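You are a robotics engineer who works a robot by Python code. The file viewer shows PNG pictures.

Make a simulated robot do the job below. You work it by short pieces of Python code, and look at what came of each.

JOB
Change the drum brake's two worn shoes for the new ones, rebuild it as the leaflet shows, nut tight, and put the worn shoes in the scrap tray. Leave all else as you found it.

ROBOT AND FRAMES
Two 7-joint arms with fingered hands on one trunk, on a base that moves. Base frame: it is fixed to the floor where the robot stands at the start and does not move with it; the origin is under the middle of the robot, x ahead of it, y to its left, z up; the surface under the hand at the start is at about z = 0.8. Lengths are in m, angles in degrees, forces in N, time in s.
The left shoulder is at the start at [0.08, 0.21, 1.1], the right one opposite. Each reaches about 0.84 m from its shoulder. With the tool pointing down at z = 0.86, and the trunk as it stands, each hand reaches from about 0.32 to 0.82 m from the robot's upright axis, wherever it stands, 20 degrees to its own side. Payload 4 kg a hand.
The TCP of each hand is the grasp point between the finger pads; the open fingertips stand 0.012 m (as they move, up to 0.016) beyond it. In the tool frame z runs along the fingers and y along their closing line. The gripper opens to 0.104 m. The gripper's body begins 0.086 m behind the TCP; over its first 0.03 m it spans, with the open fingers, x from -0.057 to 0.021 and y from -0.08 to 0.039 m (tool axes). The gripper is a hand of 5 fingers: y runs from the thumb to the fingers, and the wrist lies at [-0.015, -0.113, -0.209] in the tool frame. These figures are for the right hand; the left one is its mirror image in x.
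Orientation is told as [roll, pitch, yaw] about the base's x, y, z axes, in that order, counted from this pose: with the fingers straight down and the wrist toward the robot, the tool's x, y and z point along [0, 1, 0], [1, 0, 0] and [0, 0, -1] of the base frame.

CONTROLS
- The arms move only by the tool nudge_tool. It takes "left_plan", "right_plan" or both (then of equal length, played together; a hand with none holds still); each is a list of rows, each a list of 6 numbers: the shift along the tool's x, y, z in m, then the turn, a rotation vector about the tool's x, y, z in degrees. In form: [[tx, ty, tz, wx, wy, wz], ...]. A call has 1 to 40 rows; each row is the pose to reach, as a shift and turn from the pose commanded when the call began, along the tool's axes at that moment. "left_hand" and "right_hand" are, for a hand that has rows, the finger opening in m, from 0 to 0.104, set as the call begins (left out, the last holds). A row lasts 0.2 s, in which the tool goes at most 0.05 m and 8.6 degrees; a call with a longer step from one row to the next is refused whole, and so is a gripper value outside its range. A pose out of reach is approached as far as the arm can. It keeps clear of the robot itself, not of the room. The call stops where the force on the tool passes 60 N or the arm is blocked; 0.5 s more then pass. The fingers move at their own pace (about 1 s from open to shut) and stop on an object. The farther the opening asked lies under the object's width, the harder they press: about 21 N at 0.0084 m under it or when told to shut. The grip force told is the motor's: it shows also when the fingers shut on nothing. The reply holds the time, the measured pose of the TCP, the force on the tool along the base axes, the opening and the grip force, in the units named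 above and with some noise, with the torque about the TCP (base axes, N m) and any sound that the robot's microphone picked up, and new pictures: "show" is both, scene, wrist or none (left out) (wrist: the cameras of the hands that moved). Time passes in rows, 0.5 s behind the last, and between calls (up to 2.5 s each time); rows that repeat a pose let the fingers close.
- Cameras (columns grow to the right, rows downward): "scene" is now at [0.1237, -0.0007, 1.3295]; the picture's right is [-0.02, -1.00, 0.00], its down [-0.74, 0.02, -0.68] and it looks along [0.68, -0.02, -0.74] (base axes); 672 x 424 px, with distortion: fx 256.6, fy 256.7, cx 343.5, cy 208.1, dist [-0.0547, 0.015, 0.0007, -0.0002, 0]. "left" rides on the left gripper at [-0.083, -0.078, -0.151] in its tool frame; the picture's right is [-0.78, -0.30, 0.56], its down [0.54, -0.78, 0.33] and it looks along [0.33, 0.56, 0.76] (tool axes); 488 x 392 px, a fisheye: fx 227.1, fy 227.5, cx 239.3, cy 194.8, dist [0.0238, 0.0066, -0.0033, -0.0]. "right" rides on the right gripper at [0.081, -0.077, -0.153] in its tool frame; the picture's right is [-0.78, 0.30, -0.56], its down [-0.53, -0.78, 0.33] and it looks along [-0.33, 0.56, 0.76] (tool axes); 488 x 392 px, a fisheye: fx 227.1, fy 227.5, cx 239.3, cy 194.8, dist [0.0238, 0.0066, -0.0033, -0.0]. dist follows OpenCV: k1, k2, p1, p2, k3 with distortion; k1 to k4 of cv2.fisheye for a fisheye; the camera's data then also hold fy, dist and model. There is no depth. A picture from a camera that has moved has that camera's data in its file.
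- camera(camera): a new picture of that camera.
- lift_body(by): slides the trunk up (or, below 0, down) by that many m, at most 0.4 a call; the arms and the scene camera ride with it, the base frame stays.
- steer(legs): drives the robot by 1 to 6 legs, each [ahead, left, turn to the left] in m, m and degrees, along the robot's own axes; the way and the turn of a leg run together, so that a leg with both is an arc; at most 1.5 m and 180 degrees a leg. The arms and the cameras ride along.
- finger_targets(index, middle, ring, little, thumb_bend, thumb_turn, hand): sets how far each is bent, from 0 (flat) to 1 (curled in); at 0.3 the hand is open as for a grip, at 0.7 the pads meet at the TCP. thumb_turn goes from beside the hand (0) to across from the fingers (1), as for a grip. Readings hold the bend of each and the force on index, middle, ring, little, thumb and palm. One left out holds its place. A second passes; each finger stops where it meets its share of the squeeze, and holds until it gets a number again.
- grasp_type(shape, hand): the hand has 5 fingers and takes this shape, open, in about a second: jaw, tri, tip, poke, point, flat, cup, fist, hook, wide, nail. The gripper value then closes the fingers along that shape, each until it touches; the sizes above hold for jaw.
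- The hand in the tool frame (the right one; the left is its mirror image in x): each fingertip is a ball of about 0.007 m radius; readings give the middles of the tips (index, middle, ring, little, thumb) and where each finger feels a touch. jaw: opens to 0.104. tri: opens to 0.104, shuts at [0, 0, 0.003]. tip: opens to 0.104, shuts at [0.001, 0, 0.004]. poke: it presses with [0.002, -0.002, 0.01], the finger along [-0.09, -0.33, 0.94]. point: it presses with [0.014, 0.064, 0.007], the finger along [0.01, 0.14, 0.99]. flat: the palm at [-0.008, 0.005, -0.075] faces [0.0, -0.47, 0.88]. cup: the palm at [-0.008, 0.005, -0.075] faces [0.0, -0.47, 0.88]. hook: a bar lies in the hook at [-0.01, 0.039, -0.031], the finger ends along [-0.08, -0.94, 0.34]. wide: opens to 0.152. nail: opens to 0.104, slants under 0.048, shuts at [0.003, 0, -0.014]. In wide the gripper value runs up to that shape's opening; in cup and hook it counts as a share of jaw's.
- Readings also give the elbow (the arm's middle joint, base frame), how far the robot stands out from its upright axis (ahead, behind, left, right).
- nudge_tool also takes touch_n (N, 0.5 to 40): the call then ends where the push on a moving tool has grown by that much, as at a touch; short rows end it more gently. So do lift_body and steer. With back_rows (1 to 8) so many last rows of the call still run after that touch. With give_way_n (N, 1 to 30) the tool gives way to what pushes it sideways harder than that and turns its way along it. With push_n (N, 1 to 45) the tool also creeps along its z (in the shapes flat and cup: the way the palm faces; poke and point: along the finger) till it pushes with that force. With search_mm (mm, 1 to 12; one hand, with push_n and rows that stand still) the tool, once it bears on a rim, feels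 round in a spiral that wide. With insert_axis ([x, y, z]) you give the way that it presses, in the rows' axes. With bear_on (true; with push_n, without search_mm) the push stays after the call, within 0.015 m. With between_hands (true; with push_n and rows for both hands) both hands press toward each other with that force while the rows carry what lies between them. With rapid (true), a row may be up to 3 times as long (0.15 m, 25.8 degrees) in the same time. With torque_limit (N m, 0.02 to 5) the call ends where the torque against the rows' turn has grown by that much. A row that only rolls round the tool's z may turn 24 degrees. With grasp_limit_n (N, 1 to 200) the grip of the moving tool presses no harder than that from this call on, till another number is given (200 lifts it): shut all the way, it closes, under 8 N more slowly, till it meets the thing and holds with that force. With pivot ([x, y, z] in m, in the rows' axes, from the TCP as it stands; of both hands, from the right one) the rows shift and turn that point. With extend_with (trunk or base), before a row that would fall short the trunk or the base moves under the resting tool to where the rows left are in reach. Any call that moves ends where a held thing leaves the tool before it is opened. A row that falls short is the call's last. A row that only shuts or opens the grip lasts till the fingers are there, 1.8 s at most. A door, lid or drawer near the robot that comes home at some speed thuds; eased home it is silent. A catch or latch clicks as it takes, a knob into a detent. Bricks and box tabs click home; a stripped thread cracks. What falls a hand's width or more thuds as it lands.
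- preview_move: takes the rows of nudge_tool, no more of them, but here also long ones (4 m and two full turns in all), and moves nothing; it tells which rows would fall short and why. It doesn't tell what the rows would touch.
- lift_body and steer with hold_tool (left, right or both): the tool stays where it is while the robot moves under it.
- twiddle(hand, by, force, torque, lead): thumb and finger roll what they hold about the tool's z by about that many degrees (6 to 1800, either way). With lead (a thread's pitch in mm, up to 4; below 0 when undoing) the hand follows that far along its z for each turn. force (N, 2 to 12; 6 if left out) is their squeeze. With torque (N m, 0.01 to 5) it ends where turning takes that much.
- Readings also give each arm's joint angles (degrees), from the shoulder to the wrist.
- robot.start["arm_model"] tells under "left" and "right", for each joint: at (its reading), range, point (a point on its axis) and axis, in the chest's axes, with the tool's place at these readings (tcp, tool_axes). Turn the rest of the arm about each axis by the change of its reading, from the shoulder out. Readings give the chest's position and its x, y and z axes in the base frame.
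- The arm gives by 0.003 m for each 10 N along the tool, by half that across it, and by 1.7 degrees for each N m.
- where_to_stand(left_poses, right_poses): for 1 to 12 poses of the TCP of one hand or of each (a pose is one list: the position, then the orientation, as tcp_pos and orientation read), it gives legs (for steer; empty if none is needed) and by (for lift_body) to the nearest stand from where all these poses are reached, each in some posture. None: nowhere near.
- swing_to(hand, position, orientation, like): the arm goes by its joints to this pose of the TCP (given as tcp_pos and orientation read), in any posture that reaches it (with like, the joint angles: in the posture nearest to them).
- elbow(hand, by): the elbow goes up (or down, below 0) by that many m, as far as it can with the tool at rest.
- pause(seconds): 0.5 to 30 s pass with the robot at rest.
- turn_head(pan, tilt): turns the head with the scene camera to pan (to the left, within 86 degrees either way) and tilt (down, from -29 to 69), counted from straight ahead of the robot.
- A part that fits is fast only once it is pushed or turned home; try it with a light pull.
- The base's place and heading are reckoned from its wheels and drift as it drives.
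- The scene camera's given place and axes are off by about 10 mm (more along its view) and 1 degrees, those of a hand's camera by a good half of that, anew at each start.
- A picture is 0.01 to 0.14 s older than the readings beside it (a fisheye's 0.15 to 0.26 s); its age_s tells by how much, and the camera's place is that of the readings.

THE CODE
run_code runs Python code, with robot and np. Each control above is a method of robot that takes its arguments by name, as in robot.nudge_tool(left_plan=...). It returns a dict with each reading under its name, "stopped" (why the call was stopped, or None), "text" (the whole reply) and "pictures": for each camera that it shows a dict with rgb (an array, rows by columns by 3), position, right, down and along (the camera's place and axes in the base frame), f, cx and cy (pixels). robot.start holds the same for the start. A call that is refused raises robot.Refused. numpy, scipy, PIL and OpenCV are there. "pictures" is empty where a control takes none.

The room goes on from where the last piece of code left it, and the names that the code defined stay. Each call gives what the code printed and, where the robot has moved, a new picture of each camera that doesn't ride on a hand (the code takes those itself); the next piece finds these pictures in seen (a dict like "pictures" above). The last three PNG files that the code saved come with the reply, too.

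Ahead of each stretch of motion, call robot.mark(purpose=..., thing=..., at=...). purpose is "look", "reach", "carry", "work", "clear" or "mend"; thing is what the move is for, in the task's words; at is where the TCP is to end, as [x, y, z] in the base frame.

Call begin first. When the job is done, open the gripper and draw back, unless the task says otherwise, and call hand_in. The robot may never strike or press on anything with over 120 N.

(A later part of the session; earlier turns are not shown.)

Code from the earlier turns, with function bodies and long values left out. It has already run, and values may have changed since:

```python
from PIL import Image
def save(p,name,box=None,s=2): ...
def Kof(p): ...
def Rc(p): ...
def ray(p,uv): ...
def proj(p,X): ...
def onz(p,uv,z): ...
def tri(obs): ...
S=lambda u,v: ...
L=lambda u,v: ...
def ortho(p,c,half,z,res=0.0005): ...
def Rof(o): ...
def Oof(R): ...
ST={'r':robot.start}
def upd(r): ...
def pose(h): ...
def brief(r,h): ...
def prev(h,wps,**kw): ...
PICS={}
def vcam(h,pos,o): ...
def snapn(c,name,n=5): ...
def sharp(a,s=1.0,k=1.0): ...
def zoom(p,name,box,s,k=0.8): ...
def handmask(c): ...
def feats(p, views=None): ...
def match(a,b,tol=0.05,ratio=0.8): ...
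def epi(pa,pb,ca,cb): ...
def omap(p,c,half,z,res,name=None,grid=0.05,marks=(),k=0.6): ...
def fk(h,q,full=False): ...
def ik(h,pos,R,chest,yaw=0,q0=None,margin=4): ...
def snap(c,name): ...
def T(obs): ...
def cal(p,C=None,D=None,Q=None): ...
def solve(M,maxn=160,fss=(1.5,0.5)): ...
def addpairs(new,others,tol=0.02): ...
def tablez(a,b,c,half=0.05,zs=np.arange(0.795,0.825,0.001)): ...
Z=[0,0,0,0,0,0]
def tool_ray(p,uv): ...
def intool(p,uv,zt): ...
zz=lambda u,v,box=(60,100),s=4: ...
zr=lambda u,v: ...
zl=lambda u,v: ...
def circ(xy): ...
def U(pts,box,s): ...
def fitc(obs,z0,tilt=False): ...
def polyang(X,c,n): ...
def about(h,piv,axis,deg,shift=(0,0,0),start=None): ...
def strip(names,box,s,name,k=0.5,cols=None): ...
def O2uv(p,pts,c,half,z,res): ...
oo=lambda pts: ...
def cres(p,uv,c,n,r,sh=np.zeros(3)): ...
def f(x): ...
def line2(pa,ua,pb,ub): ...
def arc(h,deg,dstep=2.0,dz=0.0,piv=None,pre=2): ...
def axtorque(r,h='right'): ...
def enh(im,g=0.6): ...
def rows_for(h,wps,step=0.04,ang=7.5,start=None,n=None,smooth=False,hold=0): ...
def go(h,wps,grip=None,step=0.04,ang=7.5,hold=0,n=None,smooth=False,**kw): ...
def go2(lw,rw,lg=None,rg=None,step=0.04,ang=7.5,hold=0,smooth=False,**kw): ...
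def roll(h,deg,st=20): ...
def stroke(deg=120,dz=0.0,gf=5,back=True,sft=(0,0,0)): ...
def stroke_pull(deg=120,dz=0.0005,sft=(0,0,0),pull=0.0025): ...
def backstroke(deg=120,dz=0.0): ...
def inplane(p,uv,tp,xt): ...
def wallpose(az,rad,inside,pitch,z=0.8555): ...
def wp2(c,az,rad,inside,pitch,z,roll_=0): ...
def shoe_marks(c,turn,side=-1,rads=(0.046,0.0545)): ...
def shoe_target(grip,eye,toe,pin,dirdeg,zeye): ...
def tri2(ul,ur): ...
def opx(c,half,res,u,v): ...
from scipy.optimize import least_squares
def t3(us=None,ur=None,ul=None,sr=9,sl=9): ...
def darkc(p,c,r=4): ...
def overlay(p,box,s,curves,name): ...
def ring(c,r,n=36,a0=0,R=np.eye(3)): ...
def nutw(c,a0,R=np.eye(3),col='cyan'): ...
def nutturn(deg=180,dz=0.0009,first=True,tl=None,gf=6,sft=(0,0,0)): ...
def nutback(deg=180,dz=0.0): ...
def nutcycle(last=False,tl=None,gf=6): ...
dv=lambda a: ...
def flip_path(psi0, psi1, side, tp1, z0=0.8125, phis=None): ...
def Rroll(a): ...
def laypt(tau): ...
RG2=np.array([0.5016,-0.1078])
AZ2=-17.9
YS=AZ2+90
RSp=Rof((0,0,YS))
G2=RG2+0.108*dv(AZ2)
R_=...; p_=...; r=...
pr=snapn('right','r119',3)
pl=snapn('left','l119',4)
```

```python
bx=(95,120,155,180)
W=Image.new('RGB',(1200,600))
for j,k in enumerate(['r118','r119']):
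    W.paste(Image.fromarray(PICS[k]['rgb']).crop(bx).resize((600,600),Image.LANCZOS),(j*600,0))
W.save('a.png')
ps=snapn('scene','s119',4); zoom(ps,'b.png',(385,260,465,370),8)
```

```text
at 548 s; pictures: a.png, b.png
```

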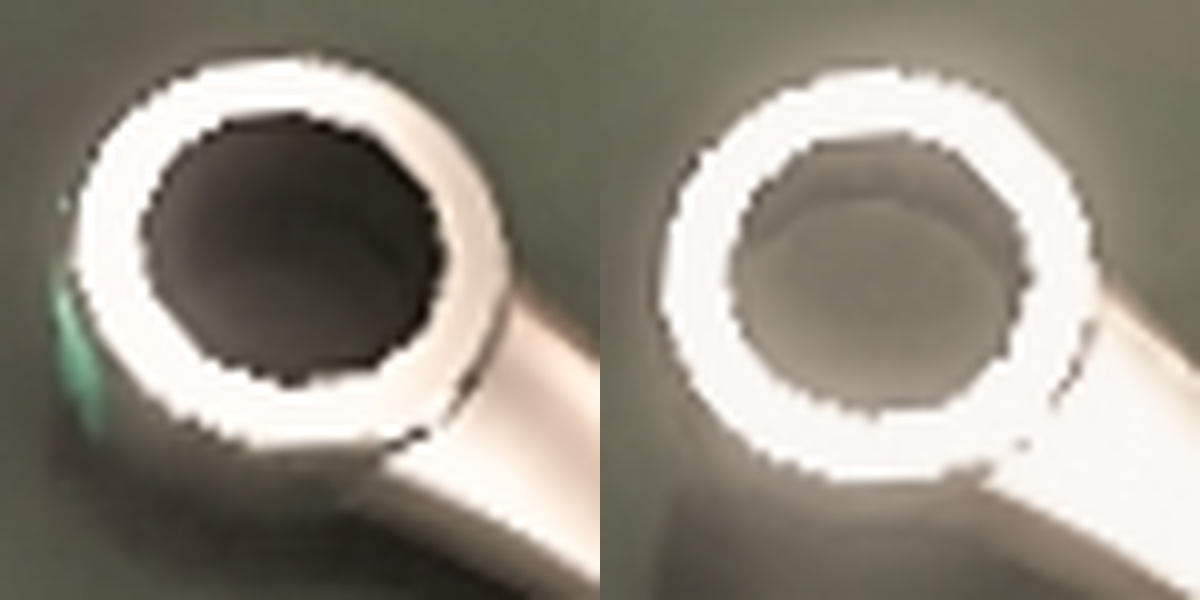

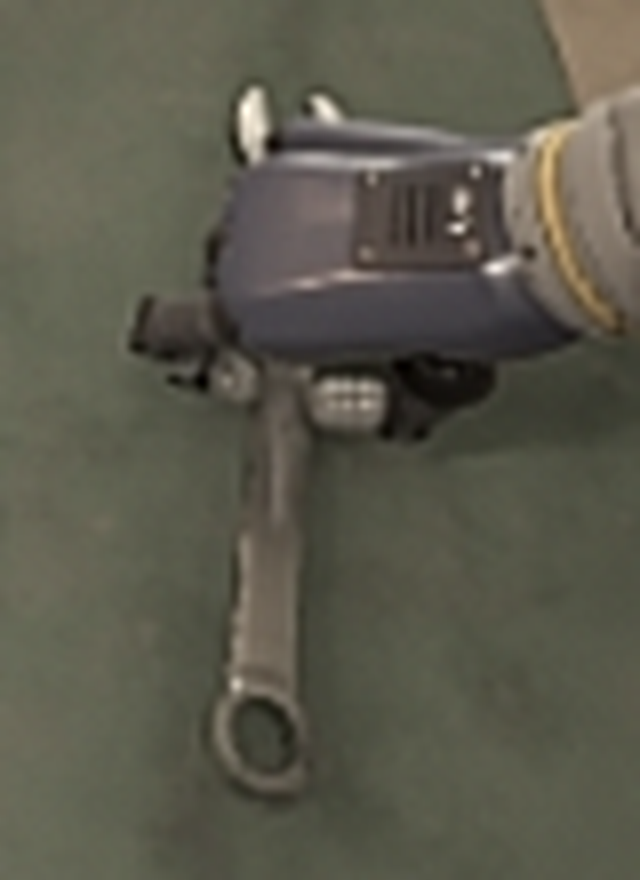

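```python
def ring_edges(p,c,thr=185,nang=72,skip=None):
    from scipy.ndimage import map_coordinates
    g=p['rgb'].astype(float)[:,:,1]; inn=[];out=[]
    for a in np.linspace(0,2*np.pi,nang,endpoint=False):
        if skip and skip[0]<np.degrees(a)<skip[1]: 
            sk=True
        else: sk=False
        rr_=np.arange(4,30,0.1); v=map_coordinates(g,[c[1]+rr_*np.sin(a),c[0]+rr_*np.cos(a)],order=1); m=v>thr
        if not m.any(): continue
        i0=np.argmax(m); i1=i0+np.argmin(m[i0:])
        if i0>0: inn.append([c[0]+rr_[i0]*np.cos(a),c[1]+rr_[i0]*np.sin(a)])
        if not sk and i1>i0: out.append([c[0]+rr_[i1]*np.cos(a),c[1]+rr_[i1]*np.sin(a)])
    return np.array(inn),np.array(out)
def fit_ring(p,inn,out,x0,ro=0.0155,ri=0.0103,n0=(0,0)):
    q=cal(p); o=q['position']; di=ray(q,inn); do=ray(q,out)
    def f(x):
        n=np.array([x[3],x[4],1.]); res=[]
        for d,rad in ((di,x[5]),(do,ro)):
            X=o+d*(((x[:3]-o)@n)/(d@n))[:,None]; res.append((np.linalg.norm(X-x[:3],axis=1)-rad)*1000)
        return np.concatenate(res)
    s=least_squares(f,np.r_[x0,n0,ri],x_scale=[.001,.001,.001,.02,.02,.001],loss='soft_l1',f_scale=0.3); return s.x,np.std(s.fun)
for k,c,x0 in (('r118',(124,145),(0.502,-0.108,0.81)),('r119',(122.5,147.5),(0.5,-0.11,0.84))):
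    inn,out=ring_edges(PICS[k],c,skip=(-10,75))
    x,sd=fit_ring(PICS[k],inn,out,x0); n=np.array([x[3],x[4],1.]); print(k,x,sd,'tilt along handle',np.degrees(np.arctan(n[:2]@dv(YS+90))),'roll',np.degrees(np.arctan(n[:2]@dv(YS))))
print(T([(pr,(122.5,147.5)),(pl,U((748,349),(250,80),6))]),T([(pr,(122.5,147.5)),(ps,U((262,738),(385,260),8))]))
```

```text
r118 [ 0.4993 -0.1082  0.8056  0.0218 -0.0078  0.0112] 0.22042964986727115 tilt along handle -1.3257872383789857 roll -0.04317843376671502
r119 [ 0.4977 -0.1099  0.8358 -0.0465 -0.1779  0.0106] 0.20386353307058735 tilt along handle -0.5978081323151564 roll -10.40415860409718
(array([ 0.4978, -0.1112,  0.8365]), [array([-0.3, -0. ]), array([-0.1,  0. ])]) (array([ 0.4999, -0.111 ,  0.8374]), [array([2.8, 0.1]), array([0.4, 0.9])])
at 548 s; pictures: none, as the robot has not moved
```

```python
p_,R_=pose('right'); ringT=R_.T@(np.array([0.498,-0.1108,0.8365+0.003])-p_); print(ringT, ST['r']['left_joint angles'])
RN_=Rof((0,10.4,72.3))
def ringpose(c,R): return np.array(c)-R@ringT,R
H1=ringpose((0.5925,0.0905,0.925),RN_)
wps=[(p_+[0.01,0.01,0.04],Rof((0,3,72.3))),ringpose((0.56,0.0,0.935),Rof((0,8,72.3))),ringpose((0.59,0.08,0.935),RN_),H1]
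rr=prev('right',wps)
r=go('right',wps,step=0.016,smooth=True,hold=2); print(r['right_fingertips'],r.get('right_touch'))
pr=snapn('right','r120',4); pl=snapn('left','l120',6); ps=snapn('scene','s120',6)
br=(85,105,175,195); bl=(250,175,330,255); bs=(305,270,375,335)
zoom(pr,'a.png',br,10); zoom(pl,'b.png',bl,11); zoom(ps,'c.png',bs,12)
```

```text
[ 0.1104 -0.0014 -0.0167] [93.4, 67.6, -136.2, 127.5, 85.9, -11.0, -46.7]
every row is in reach
right fingertips at the last pose, as now bent (base frame): [[0.701, 0.073, 0.921], [0.709, 0.061, 0.966], [0.725, 0.055, 0.973], [0.736, 0.05, 0.979], [0.693, 0.045, 0.926]]
right t 553.2 stop: None | p [0.6988, 0.0544, 0.9092] o [-0.1, 10.5, 72.0] F [-0.2, -1.4, -1.7] M [0.0, 0.03, 0.01] gap 0.0154 gf 10.2 ff [7.1, 0.1, 0.0, 0.0, 11.8, 0.0]
    right joints allow a turn about the tool's z of: [0.0, -150.0]
[[0.0026, 0.0147, -0.0147], [-0.0076, -0.0017, -0.0583], [-0.0255, -0.0032, -0.0645], [-0.0367, -0.0057, -0.0698], [0.0033, -0.0139, -0.0145]] [[0.0032, 0.0101, -0.014], None, None, None, [0.0024, -0.0085, -0.0088]]
at 553 s; pictures: scene, a.png, b.png, c.png
```

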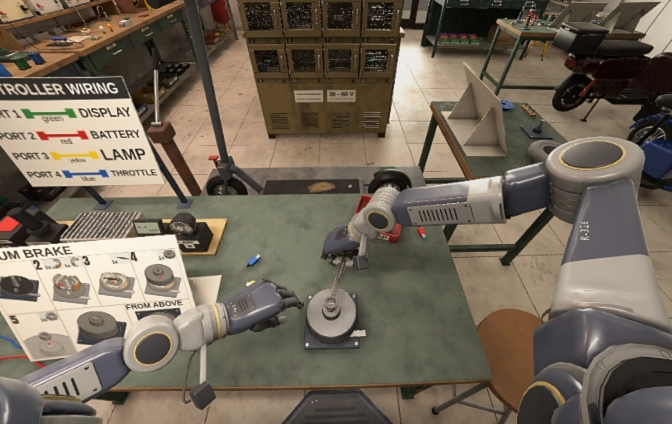

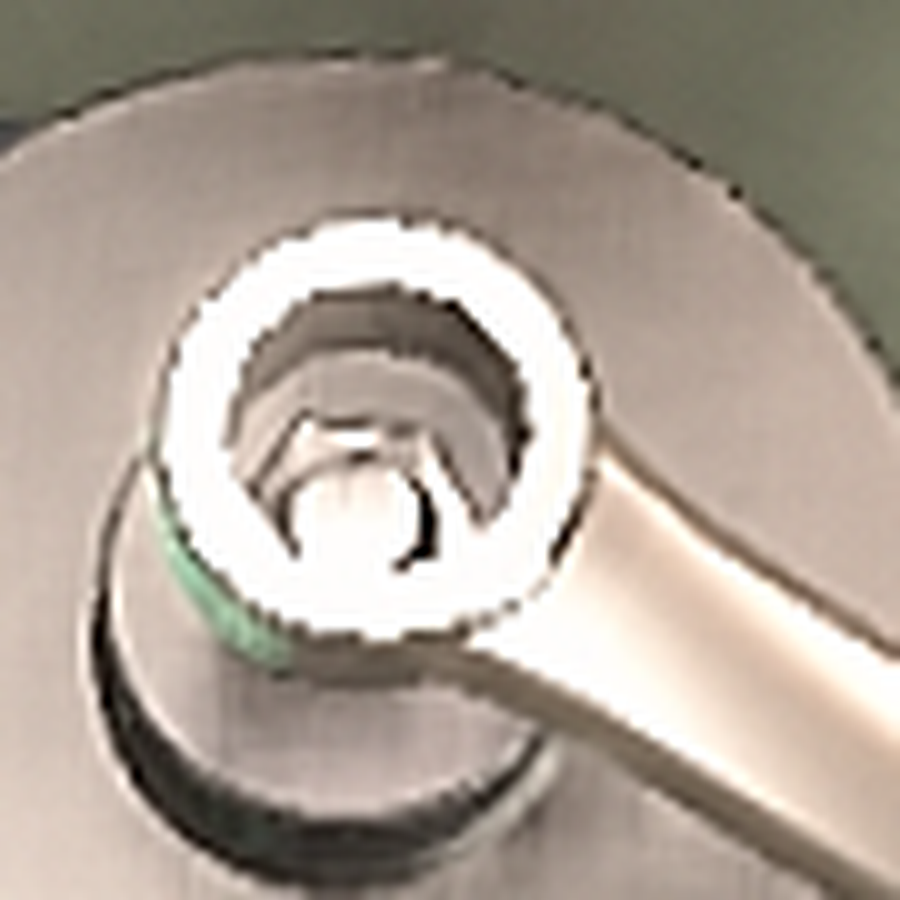

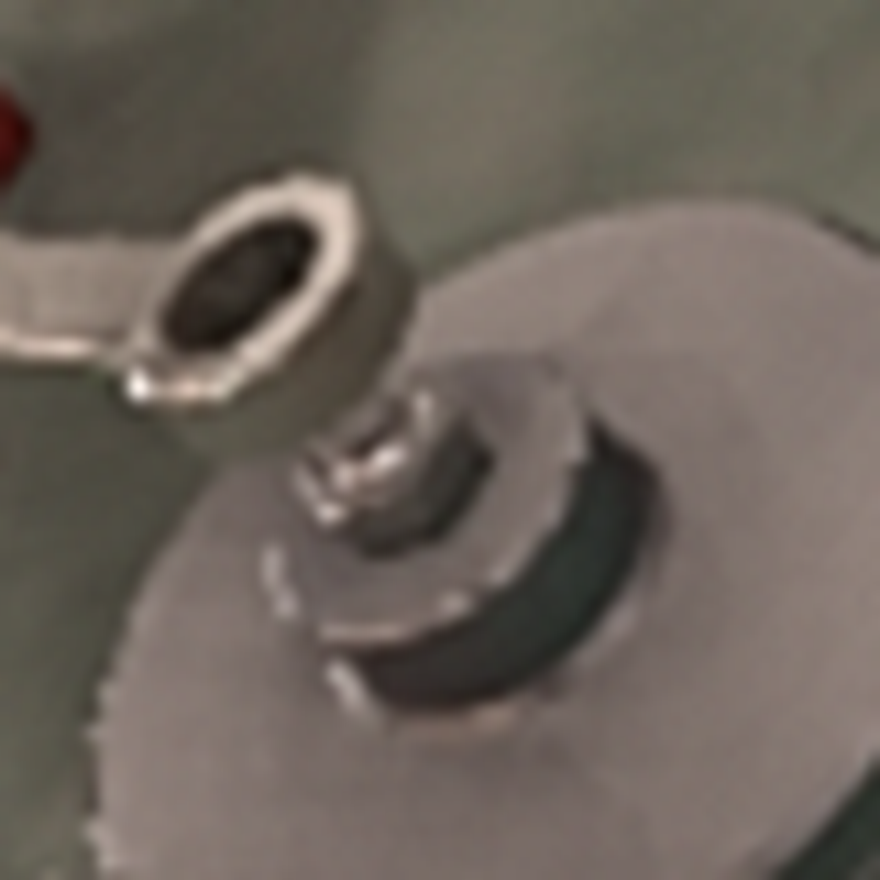

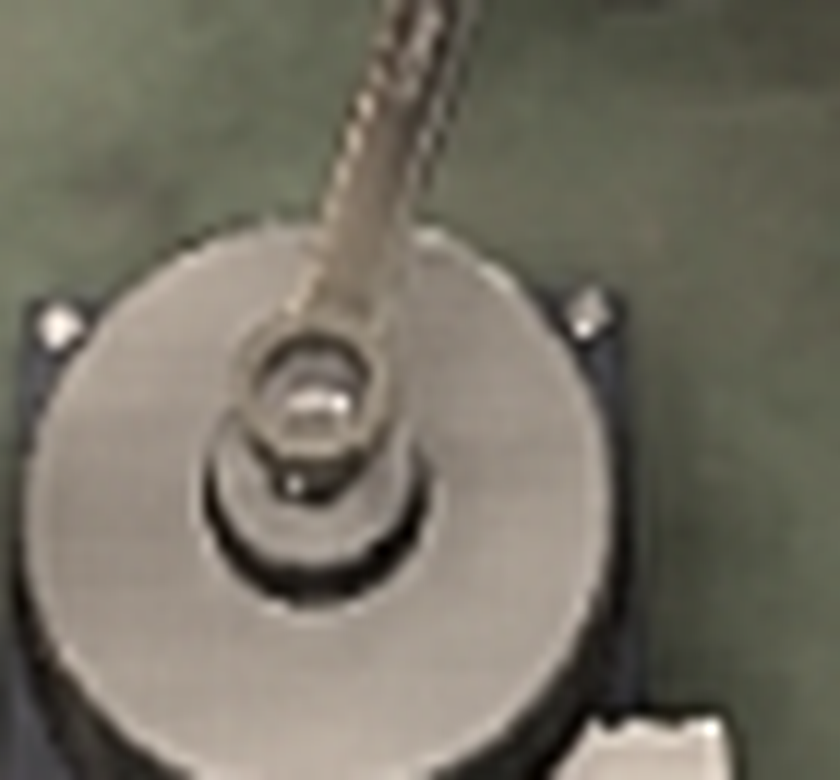

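```python
def t3(us=None,ur=None,ul=None):
    ob=[]
    if us: ob.append((ps,U(us,bs,12)))
    if ur: ob.append((pr,U(ur,br,10)))
    if ul: ob.append((pl,U(ul,bl,11)))
    return T(ob)
rg=t3(ur=(378,428),ul=(241,287)); ax_=t3(ur=(353,525),ul=(360,428)); print(rg,ax_)
print(t3(us=(312,385),ur=(378,428),ul=(241,287)))
hubc=ax_[0]-[0,0,0.013]
cv=[(ring(rg[0],0.0153),'red'),(ring(rg[0]-[0,0,0.0105],0.0153),'magenta'),(ring(hubc,0.020),'yellow'),(ring(ax_[0],0.0055),'yellow')]+nutw(hubc+[0,0,0.0095],10)
overlay(pr,br,10,cv,'a.png'); overlay(pl,bl,11,cv,'b.png')
omap(pr,(0.593,0.091),0.022,rg[0][2],0.00005,'c.png',grid=0.01)
```

```text
(array([0.5947, 0.0892, 0.9227]), [array([ 1.7, -0.8]), array([ 0.9, -0.5])]) (array([0.5936, 0.0903, 0.8994]), [array([ 1.8, -0.8]), array([ 1.1, -0.6])])
(array([0.5952, 0.0898, 0.9231]), [array([0.5, 0.6]), array([ 2.7, -1.6]), array([ 0.3, -0.3])])
at 553 s; pictures: a.png, b.png, c.png
```

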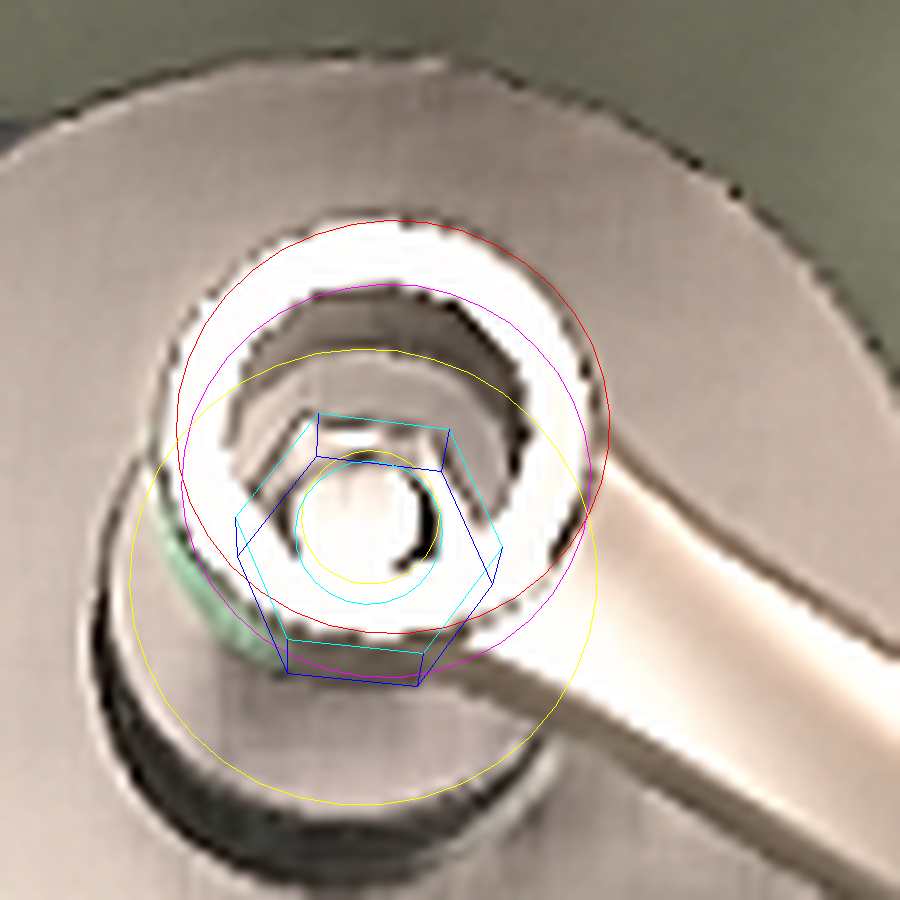

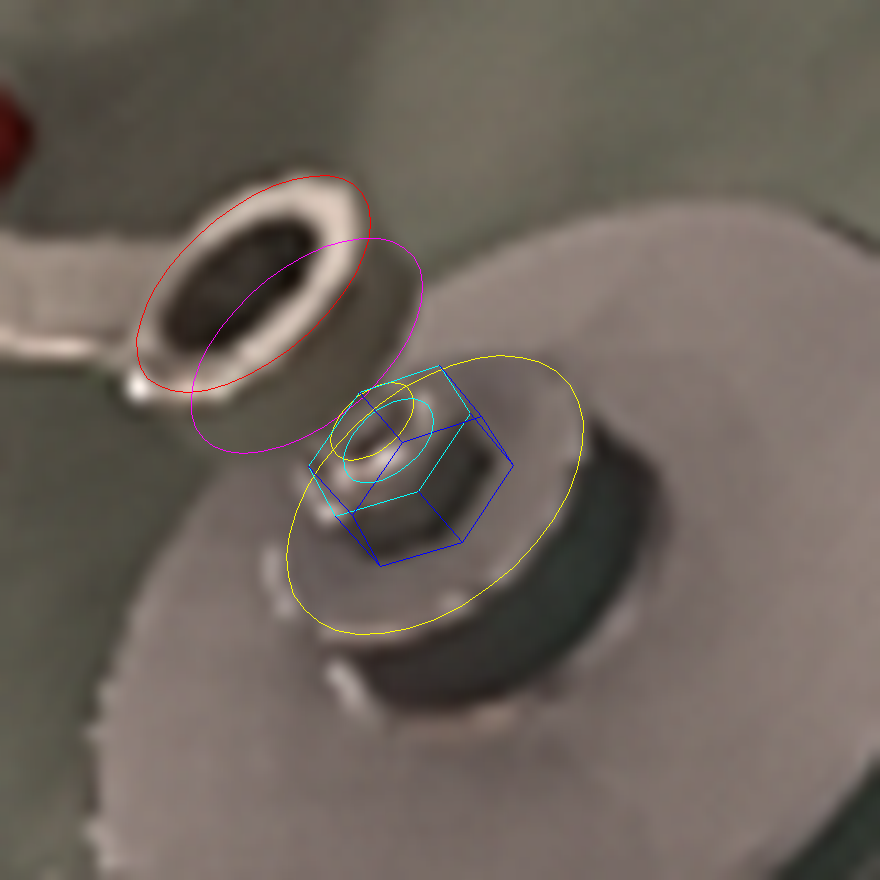

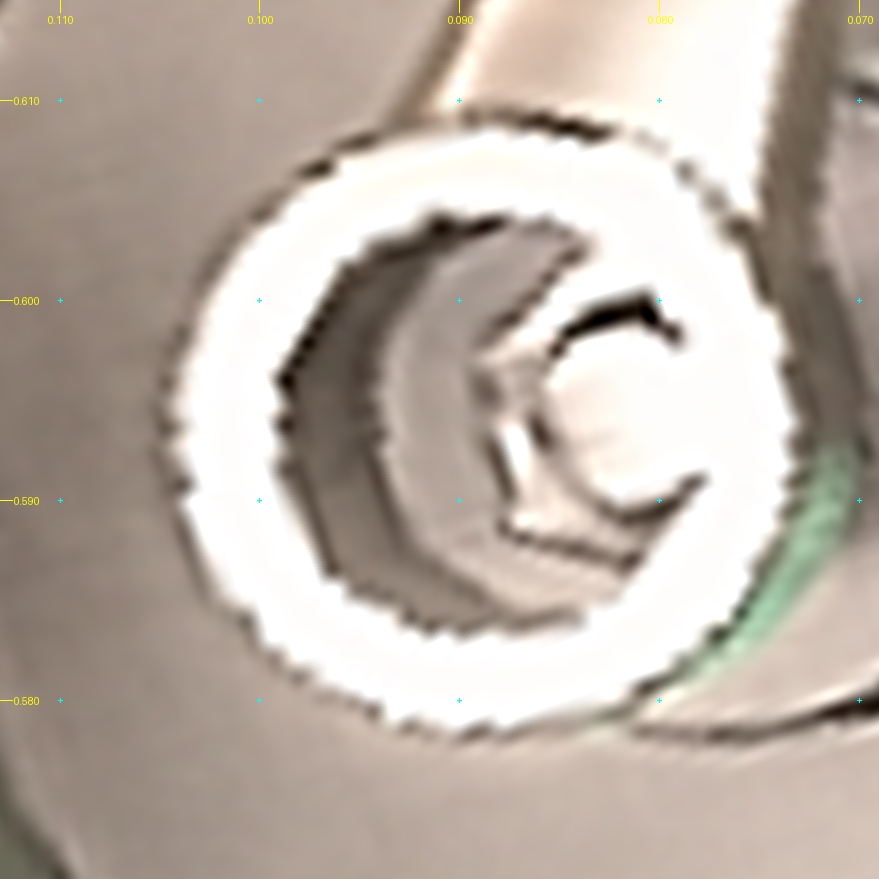

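```python
p_,R_=pose('right')
r=go('right',[(p_+[-0.0011,0.0011,-0.006],R_),(p_+[-0.0011,0.0011,-0.014],R_)],step=0.004,hold=2); print(r['right_fingertips'],r.get('right_touch'))
pr=snapn('right','r121',4); pl=snapn('left','l121',6)
zoom(pr,'a.png',br,10); zoom(pl,'b.png',bl,11)
omap(pr,(0.593,0.091),0.022,0.897,0.00005,'c.png',grid=0.01)
```

```text
right t 554.6 stop: None | p [0.6979, 0.0564, 0.8956] o [-0.1, 10.5, 72.0] F [-0.3, 0.8, -1.5] M [-0.02, -0.03, 0.07] gap 0.0155 gf 9.7 ff [7.8, 0.1, 0.0, 0.0, 12.4, 0.1]
    right joints allow a turn about the tool's z of: [0.0, -150.0]
[[0.0036, 0.0147, -0.0146], [-0.0076, -0.0017, -0.0583], [-0.0255, -0.0032, -0.0645], [-0.0367, -0.0057, -0.0698], [0.0025, -0.014, -0.0152]] [[0.0028, 0.0113, -0.0136], None, None, None, [0.003, -0.0089, -0.009]]
at 555 s; pictures: scene, a.png, b.png, c.png
```

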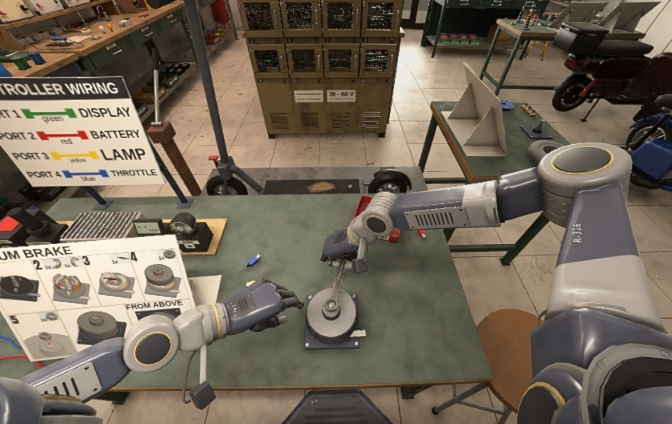

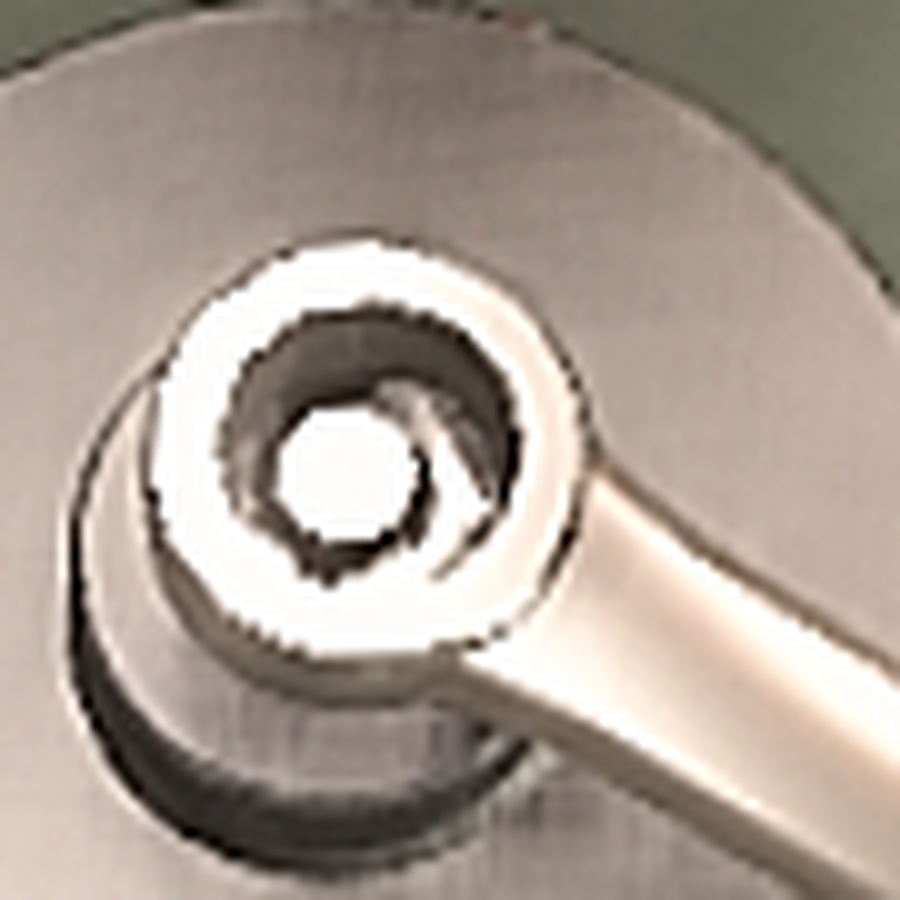

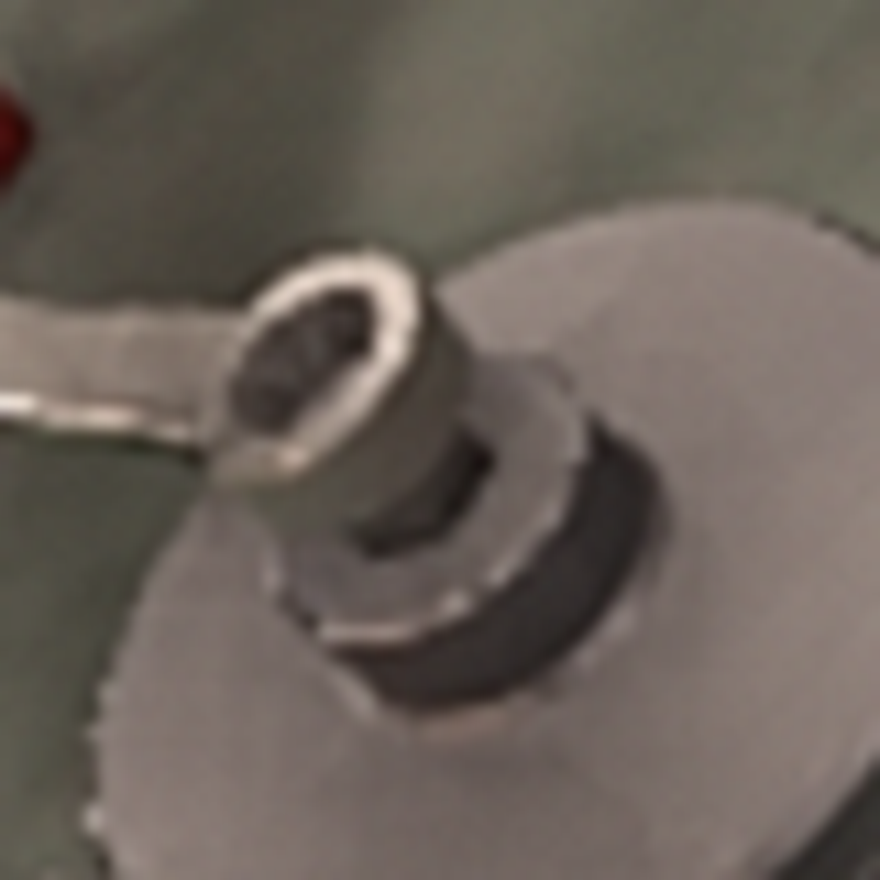

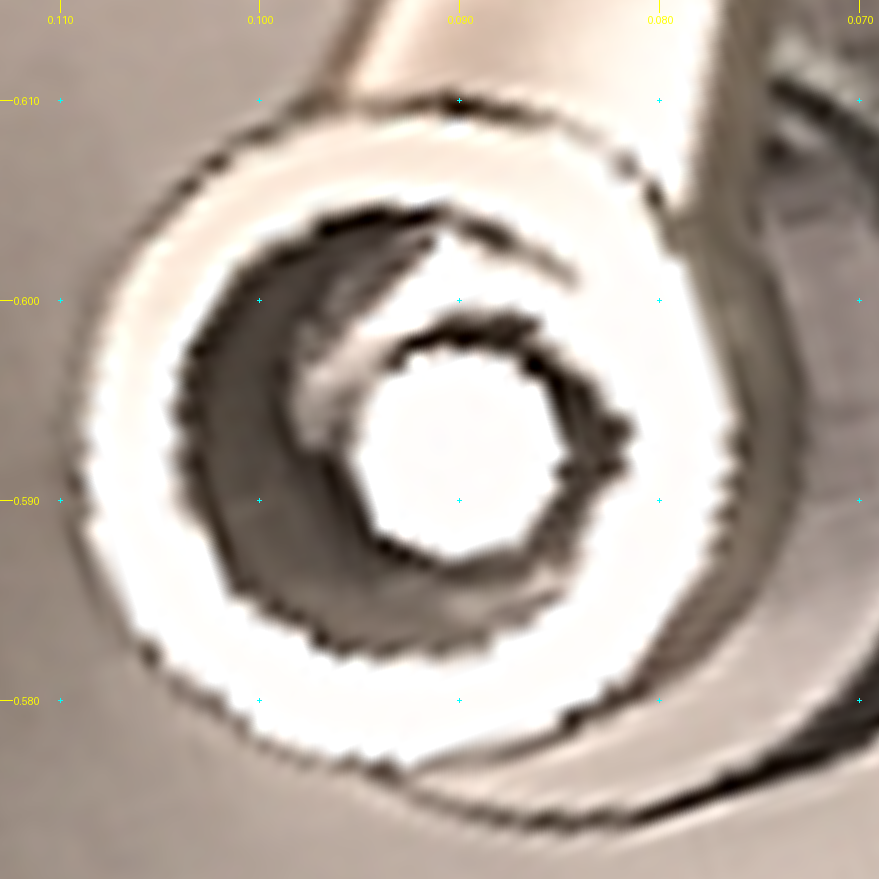

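```python
rg=t3(ur=(369,449),ul=(305,362)); ax_=t3(ur=(349,472),ul=(360,428)); print(rg,ax_, rg[0]-ax_[0])
for k,c,x0 in (('r120',(122.3,147.3),(0.594,0.089,0.922)),('r121',(121.4,149.4),(0.594,0.09,0.909))):
    inn,out=ring_edges(PICS[k],c,thr=222,skip=(-10,75))
    keep=lambda P:P[np.degrees(np.arctan2(P[:,1]-c[1],P[:,0]-c[0]))%360>150]
    inn=keep(inn); inn=inn[np.linalg.norm(inn-c,axis=1)>12.5]; out=out[np.abs(np.linalg.norm(out-c,axis=1)-21.5)<2.5]
    x,sd=fit_ring(PICS[k],inn,out,x0,ro=0.0152); n=np.array([x[3],x[4],1.]); print(k,len(inn),len(out),x,sd,'tilt along handle',np.degrees(np.arctan(n[:2]@dv(YS+90))),'roll',np.degrees(np.arctan(n[:2]@dv(YS))))
hubc=ax_[0]-[0,0,0.013]
cv=[(ring(rg[0],0.0153),'red'),(ring(rg[0]-[0,0,0.0105],0.0153),'magenta'),(ring(rg[0]-[0,0,0.0105],0.0105),'magenta'),(ring(hubc,0.020),'yellow')]
overlay(pr,br,10,cv,'a.png'); overlay(pl,bl,11,cv,'b.png')
```

```text
(array([0.5954, 0.0886, 0.9093]), [array([ 1.8, -0.8]), array([ 1. , -0.5])]) (array([0.5937, 0.0903, 0.8994]), [array([ 1.7, -0.8]), array([ 1. , -0.5])]) [ 0.0017 -0.0018  0.01  ]
r120 35 45 [ 0.5935  0.0899  0.9196  0.0518 -0.0258  0.0111] 0.18870636276952257 tilt along handle -3.2736127680225606 roll -0.4950588928399705
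r121 22 22 [0.6093 0.0153 1.0546 6.0406 0.6144 0.0152] 7.141952481338546e-10 tilt along handle -79.80282760999923 roll 67.72476701259426
at 555 s; pictures: a.png, b.png
```

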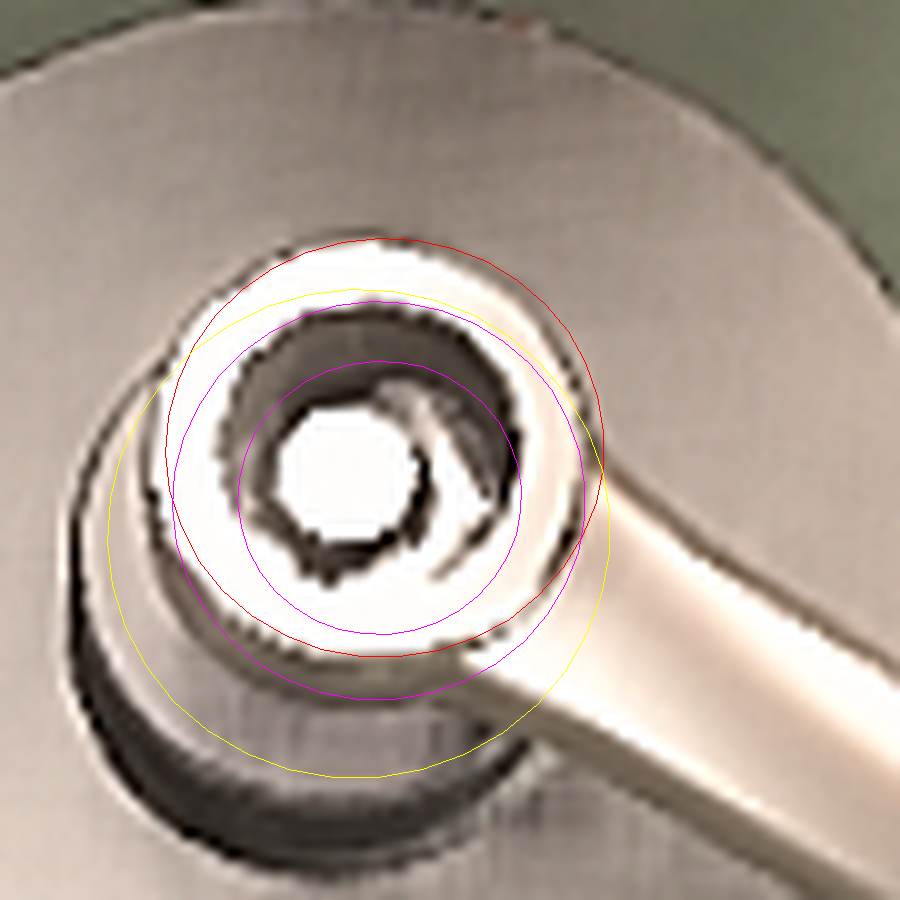

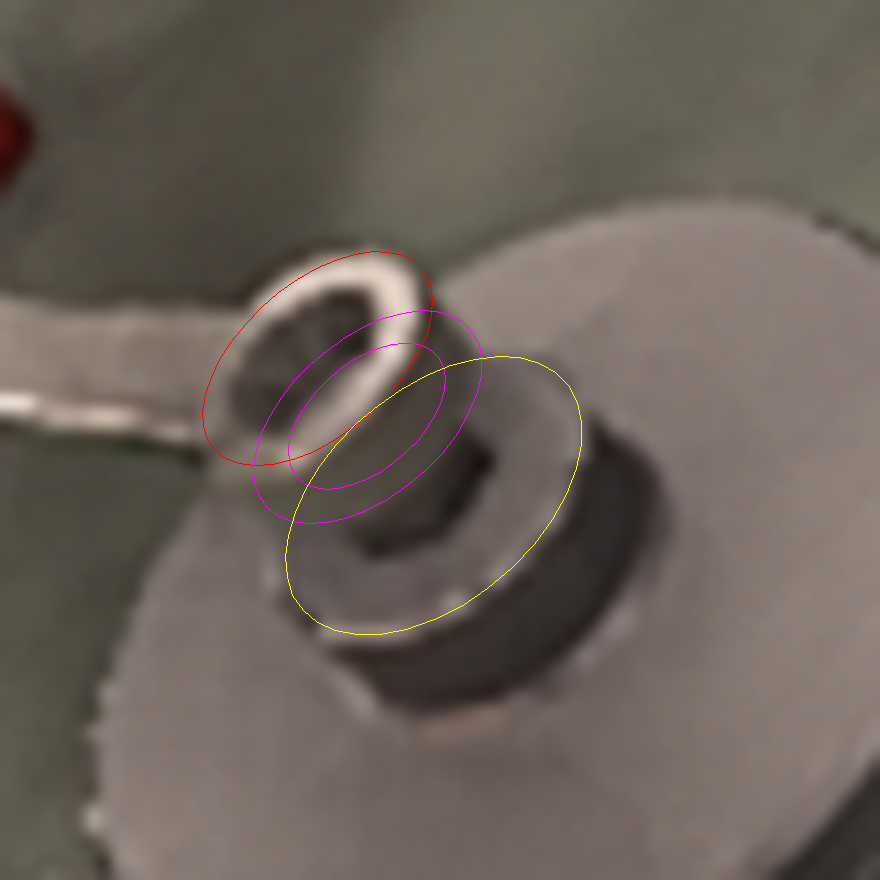

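```python
p_,R_=pose('right')
r=go('right',[(p_+[-0.0016,0.0018,-0.0005],R_),(p_+[-0.0016,0.0018,-0.0006],R_),(p_+[-0.0016,0.0018,-0.006],R_)],step=0.0015,hold=2,touch_n=3); print(r['right_fingertips'],r.get('right_touch'))
pr=snapn('right','r122',4); pl=snapn('left','l122',6)
zoom(pr,'a.png',br,10); zoom(pl,'b.png',bl,11)
```

```text
right t 556.4 stop: None | p [0.695, 0.0581, 0.8898] o [0.0, 10.5, 72.0] F [0.5, -0.4, -1.1] M [0.04, 0.04, 0.0] gap 0.0153 gf 9.9 ff [8.1, 0.0, 0.1, 0.0, 16.4, 0.0]
    right joints allow a turn about the tool's z of: [0.0, -150.0]
[[0.0036, 0.0147, -0.0146], [-0.0076, -0.0017, -0.0583], [-0.0255, -0.0032, -0.0645], [-0.0367, -0.0057, -0.0698], [0.0025, -0.014, -0.0152]] [[0.0027, 0.0113, -0.0147], None, None, None, [0.0014, -0.009, -0.0093]]
at 556 s; pictures: scene, a.png, b.png
```

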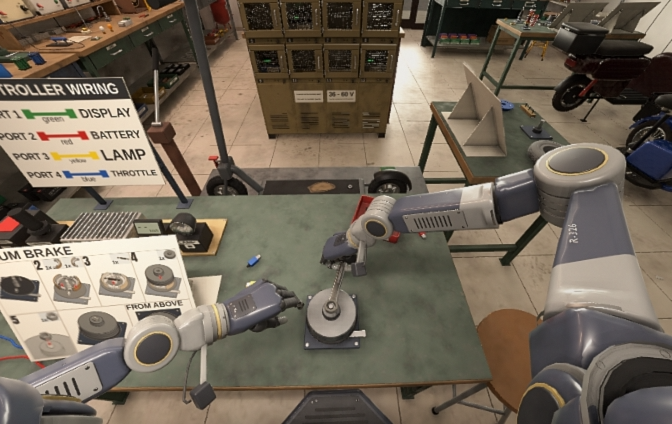

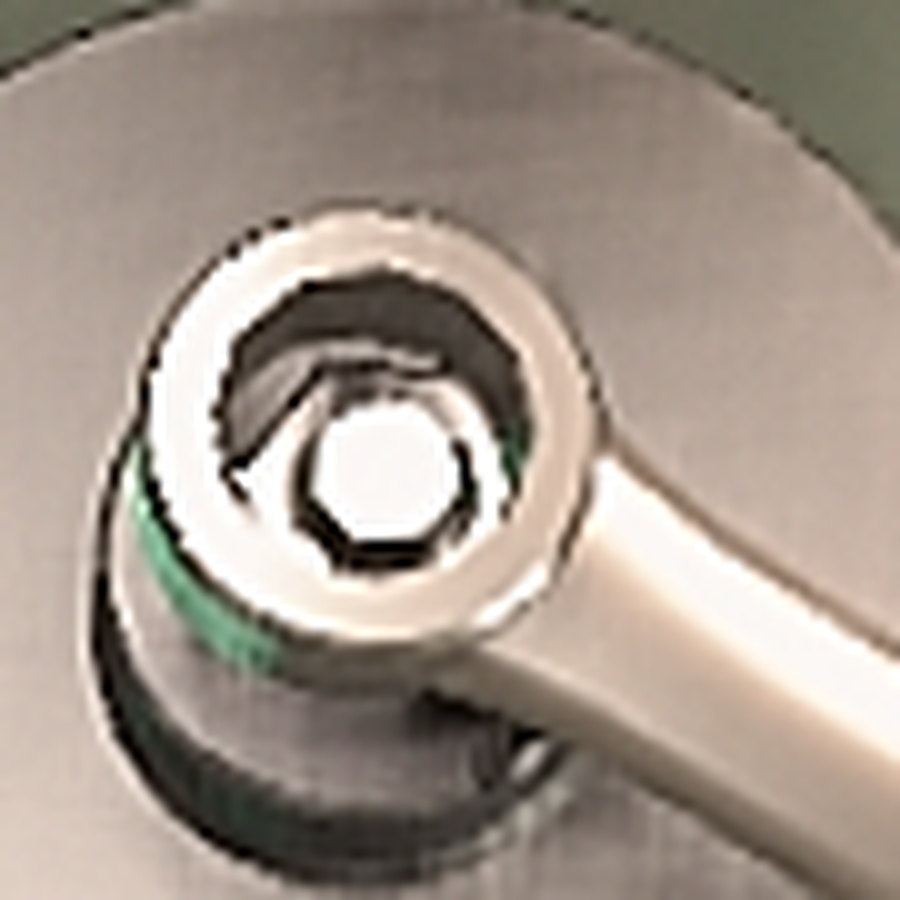

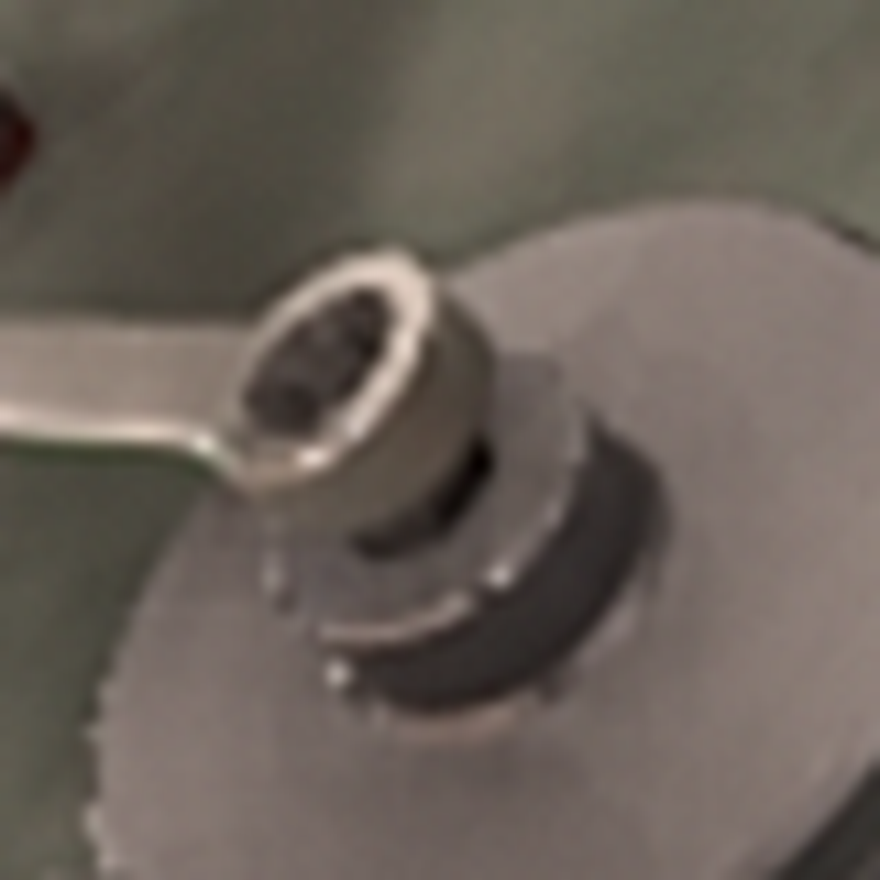

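```python
rg=t3(ur=(374,426),ul=(319,362)); ax_=t3(ur=(385,472),ul=(360,428)); print(rg,ax_, rg[0]-ax_[0])
omap(pr,(0.593,0.091),0.022,0.8965,0.00005,'c.png',grid=0.01)
print(ST['r']['left_joint angles'],[ (j['range']) for j in robot.start['arm_model']['left']['joints']] if 'joints' in robot.start['arm_model']['left'] else robot.start['arm_model']['left'].keys())
```

```text
(array([0.5923, 0.0902, 0.9104]), [array([ 1.5, -0.7]), array([ 0.8, -0.4])]) (array([0.5932, 0.0912, 0.9001]), [array([ 1.3, -0.6]), array([ 0.7, -0.4])]) [-0.0009 -0.001   0.0103]
[93.5, 67.6, -136.4, 127.6, 85.9, -10.9, -46.8] dict_keys(['at', 'range', 'point', 'axis', 'slides', 'tcp', 'tool_axes'])
at 556 s; pictures: c.png
```

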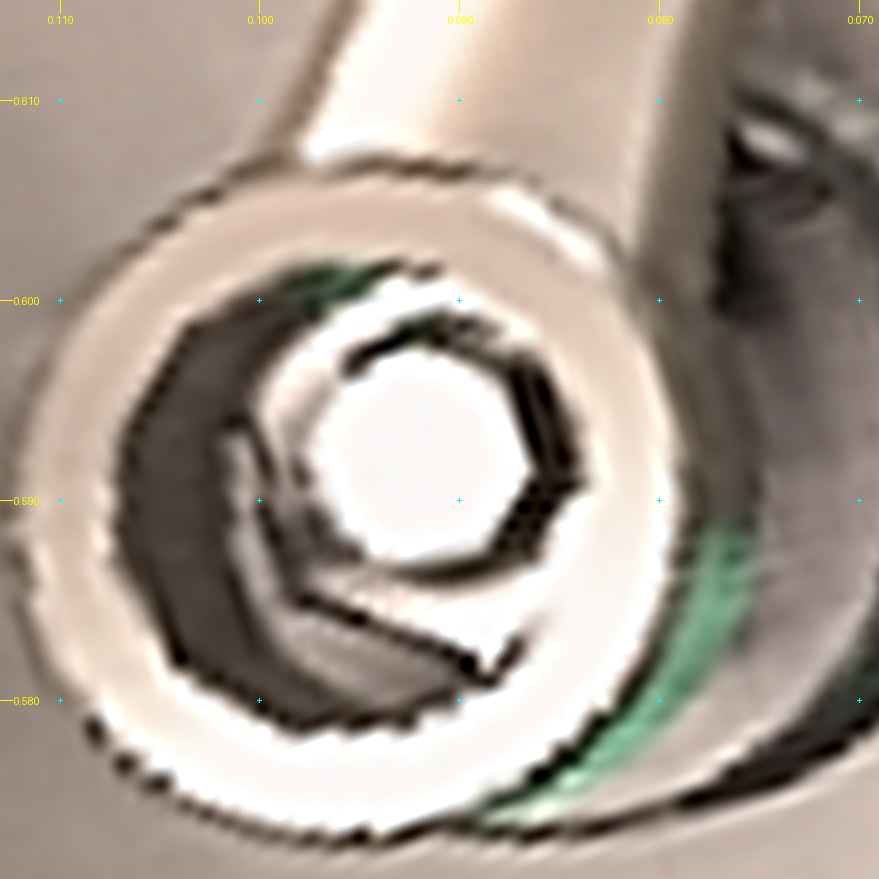

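```python
print(robot.start['arm_model']['left']['range'])
RP=Rof((0,-28,-60)); PK=np.array([0.584,0.098,0.925])
rr=prev('left',[(PK+[-0.005,0.02,0.025],RP),(PK,RP),(PK-[0,0,0.016],RP)],step=0.02)
print(ST['r']['left_elbow'])
```

```text
[[-107.0, 107.0], [-66.0, 124.0], [-147.0, 147.0], [2.0, 147.0], [-164.0, 164.0], [-115.0, 115.0], [-172.0, 172.0]]
every row is in reach
left fingertips at the last pose, as now bent (base frame): [[0.596, 0.08, 0.915], [0.58, 0.125, 0.949], [0.59, 0.139, 0.955], [0.599, 0.148, 0.96], [0.576, 0.114, 0.895]]
[0.3031, 0.5859, 1.1722]
at 556 s; pictures: scene
```

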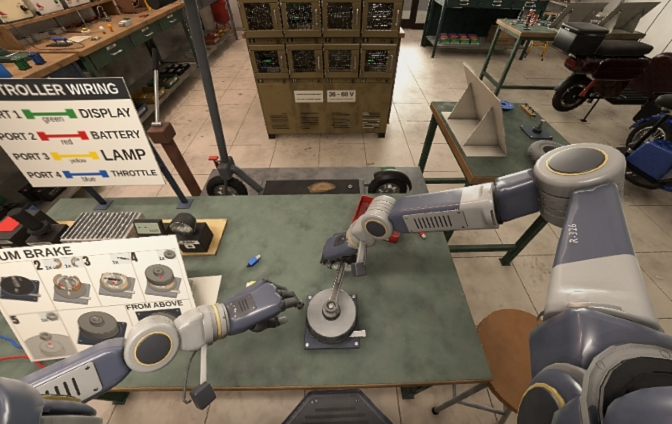

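```python
print(pose('right'),pose('left'))
```

```text
(array([0.695 , 0.0581, 0.8898]), array([[-0.9511,  0.3038, -0.0563],
       [ 0.309 ,  0.9351, -0.1733],
       [-0.    , -0.1822, -0.9833]])) (array([0.5586, 0.172 , 0.9643]), array([[ 0.8655,  0.4446,  0.2308],
       [ 0.5009, -0.7638, -0.407 ],
       [-0.0046,  0.4679, -0.8838]]))
at 556 s; pictures: none, as the robot has not moved
```

```python
ps=snapn('scene','s123',3); pr=snapn('right','r123',3); pl=snapn('left','l123',3)
from PIL import Image
def crop(p,b,s): 
    im=Image.fromarray(p['rgb']).crop(b); return im.resize((im.width*s,im.height*s),Image.BICUBIC)
Image.fromarray(ps['rgb']).resize((1344,848),Image.BICUBIC).save('a_s.png')
a=Image.fromarray(pr['rgb']).resize((976,784),Image.BICUBIC); b=Image.fromarray(pl['rgb']).resize((976,784),Image.BICUBIC)
w=Image.new('RGB',(1952,784)); w.paste(b,(0,0)); w.paste(a,(976,0)); w.save('a_w.png')
w=Image.new('RGB',(2620,900)); w.paste(crop(ps,bs,12),(0,0)); w.paste(crop(pr,br,10),(840,0)); w.paste(crop(pl,bl,11),(1740,0)); w.save('a_z.png')
```

```text
at 556 s; pictures: a_s.png, a_w.png
```

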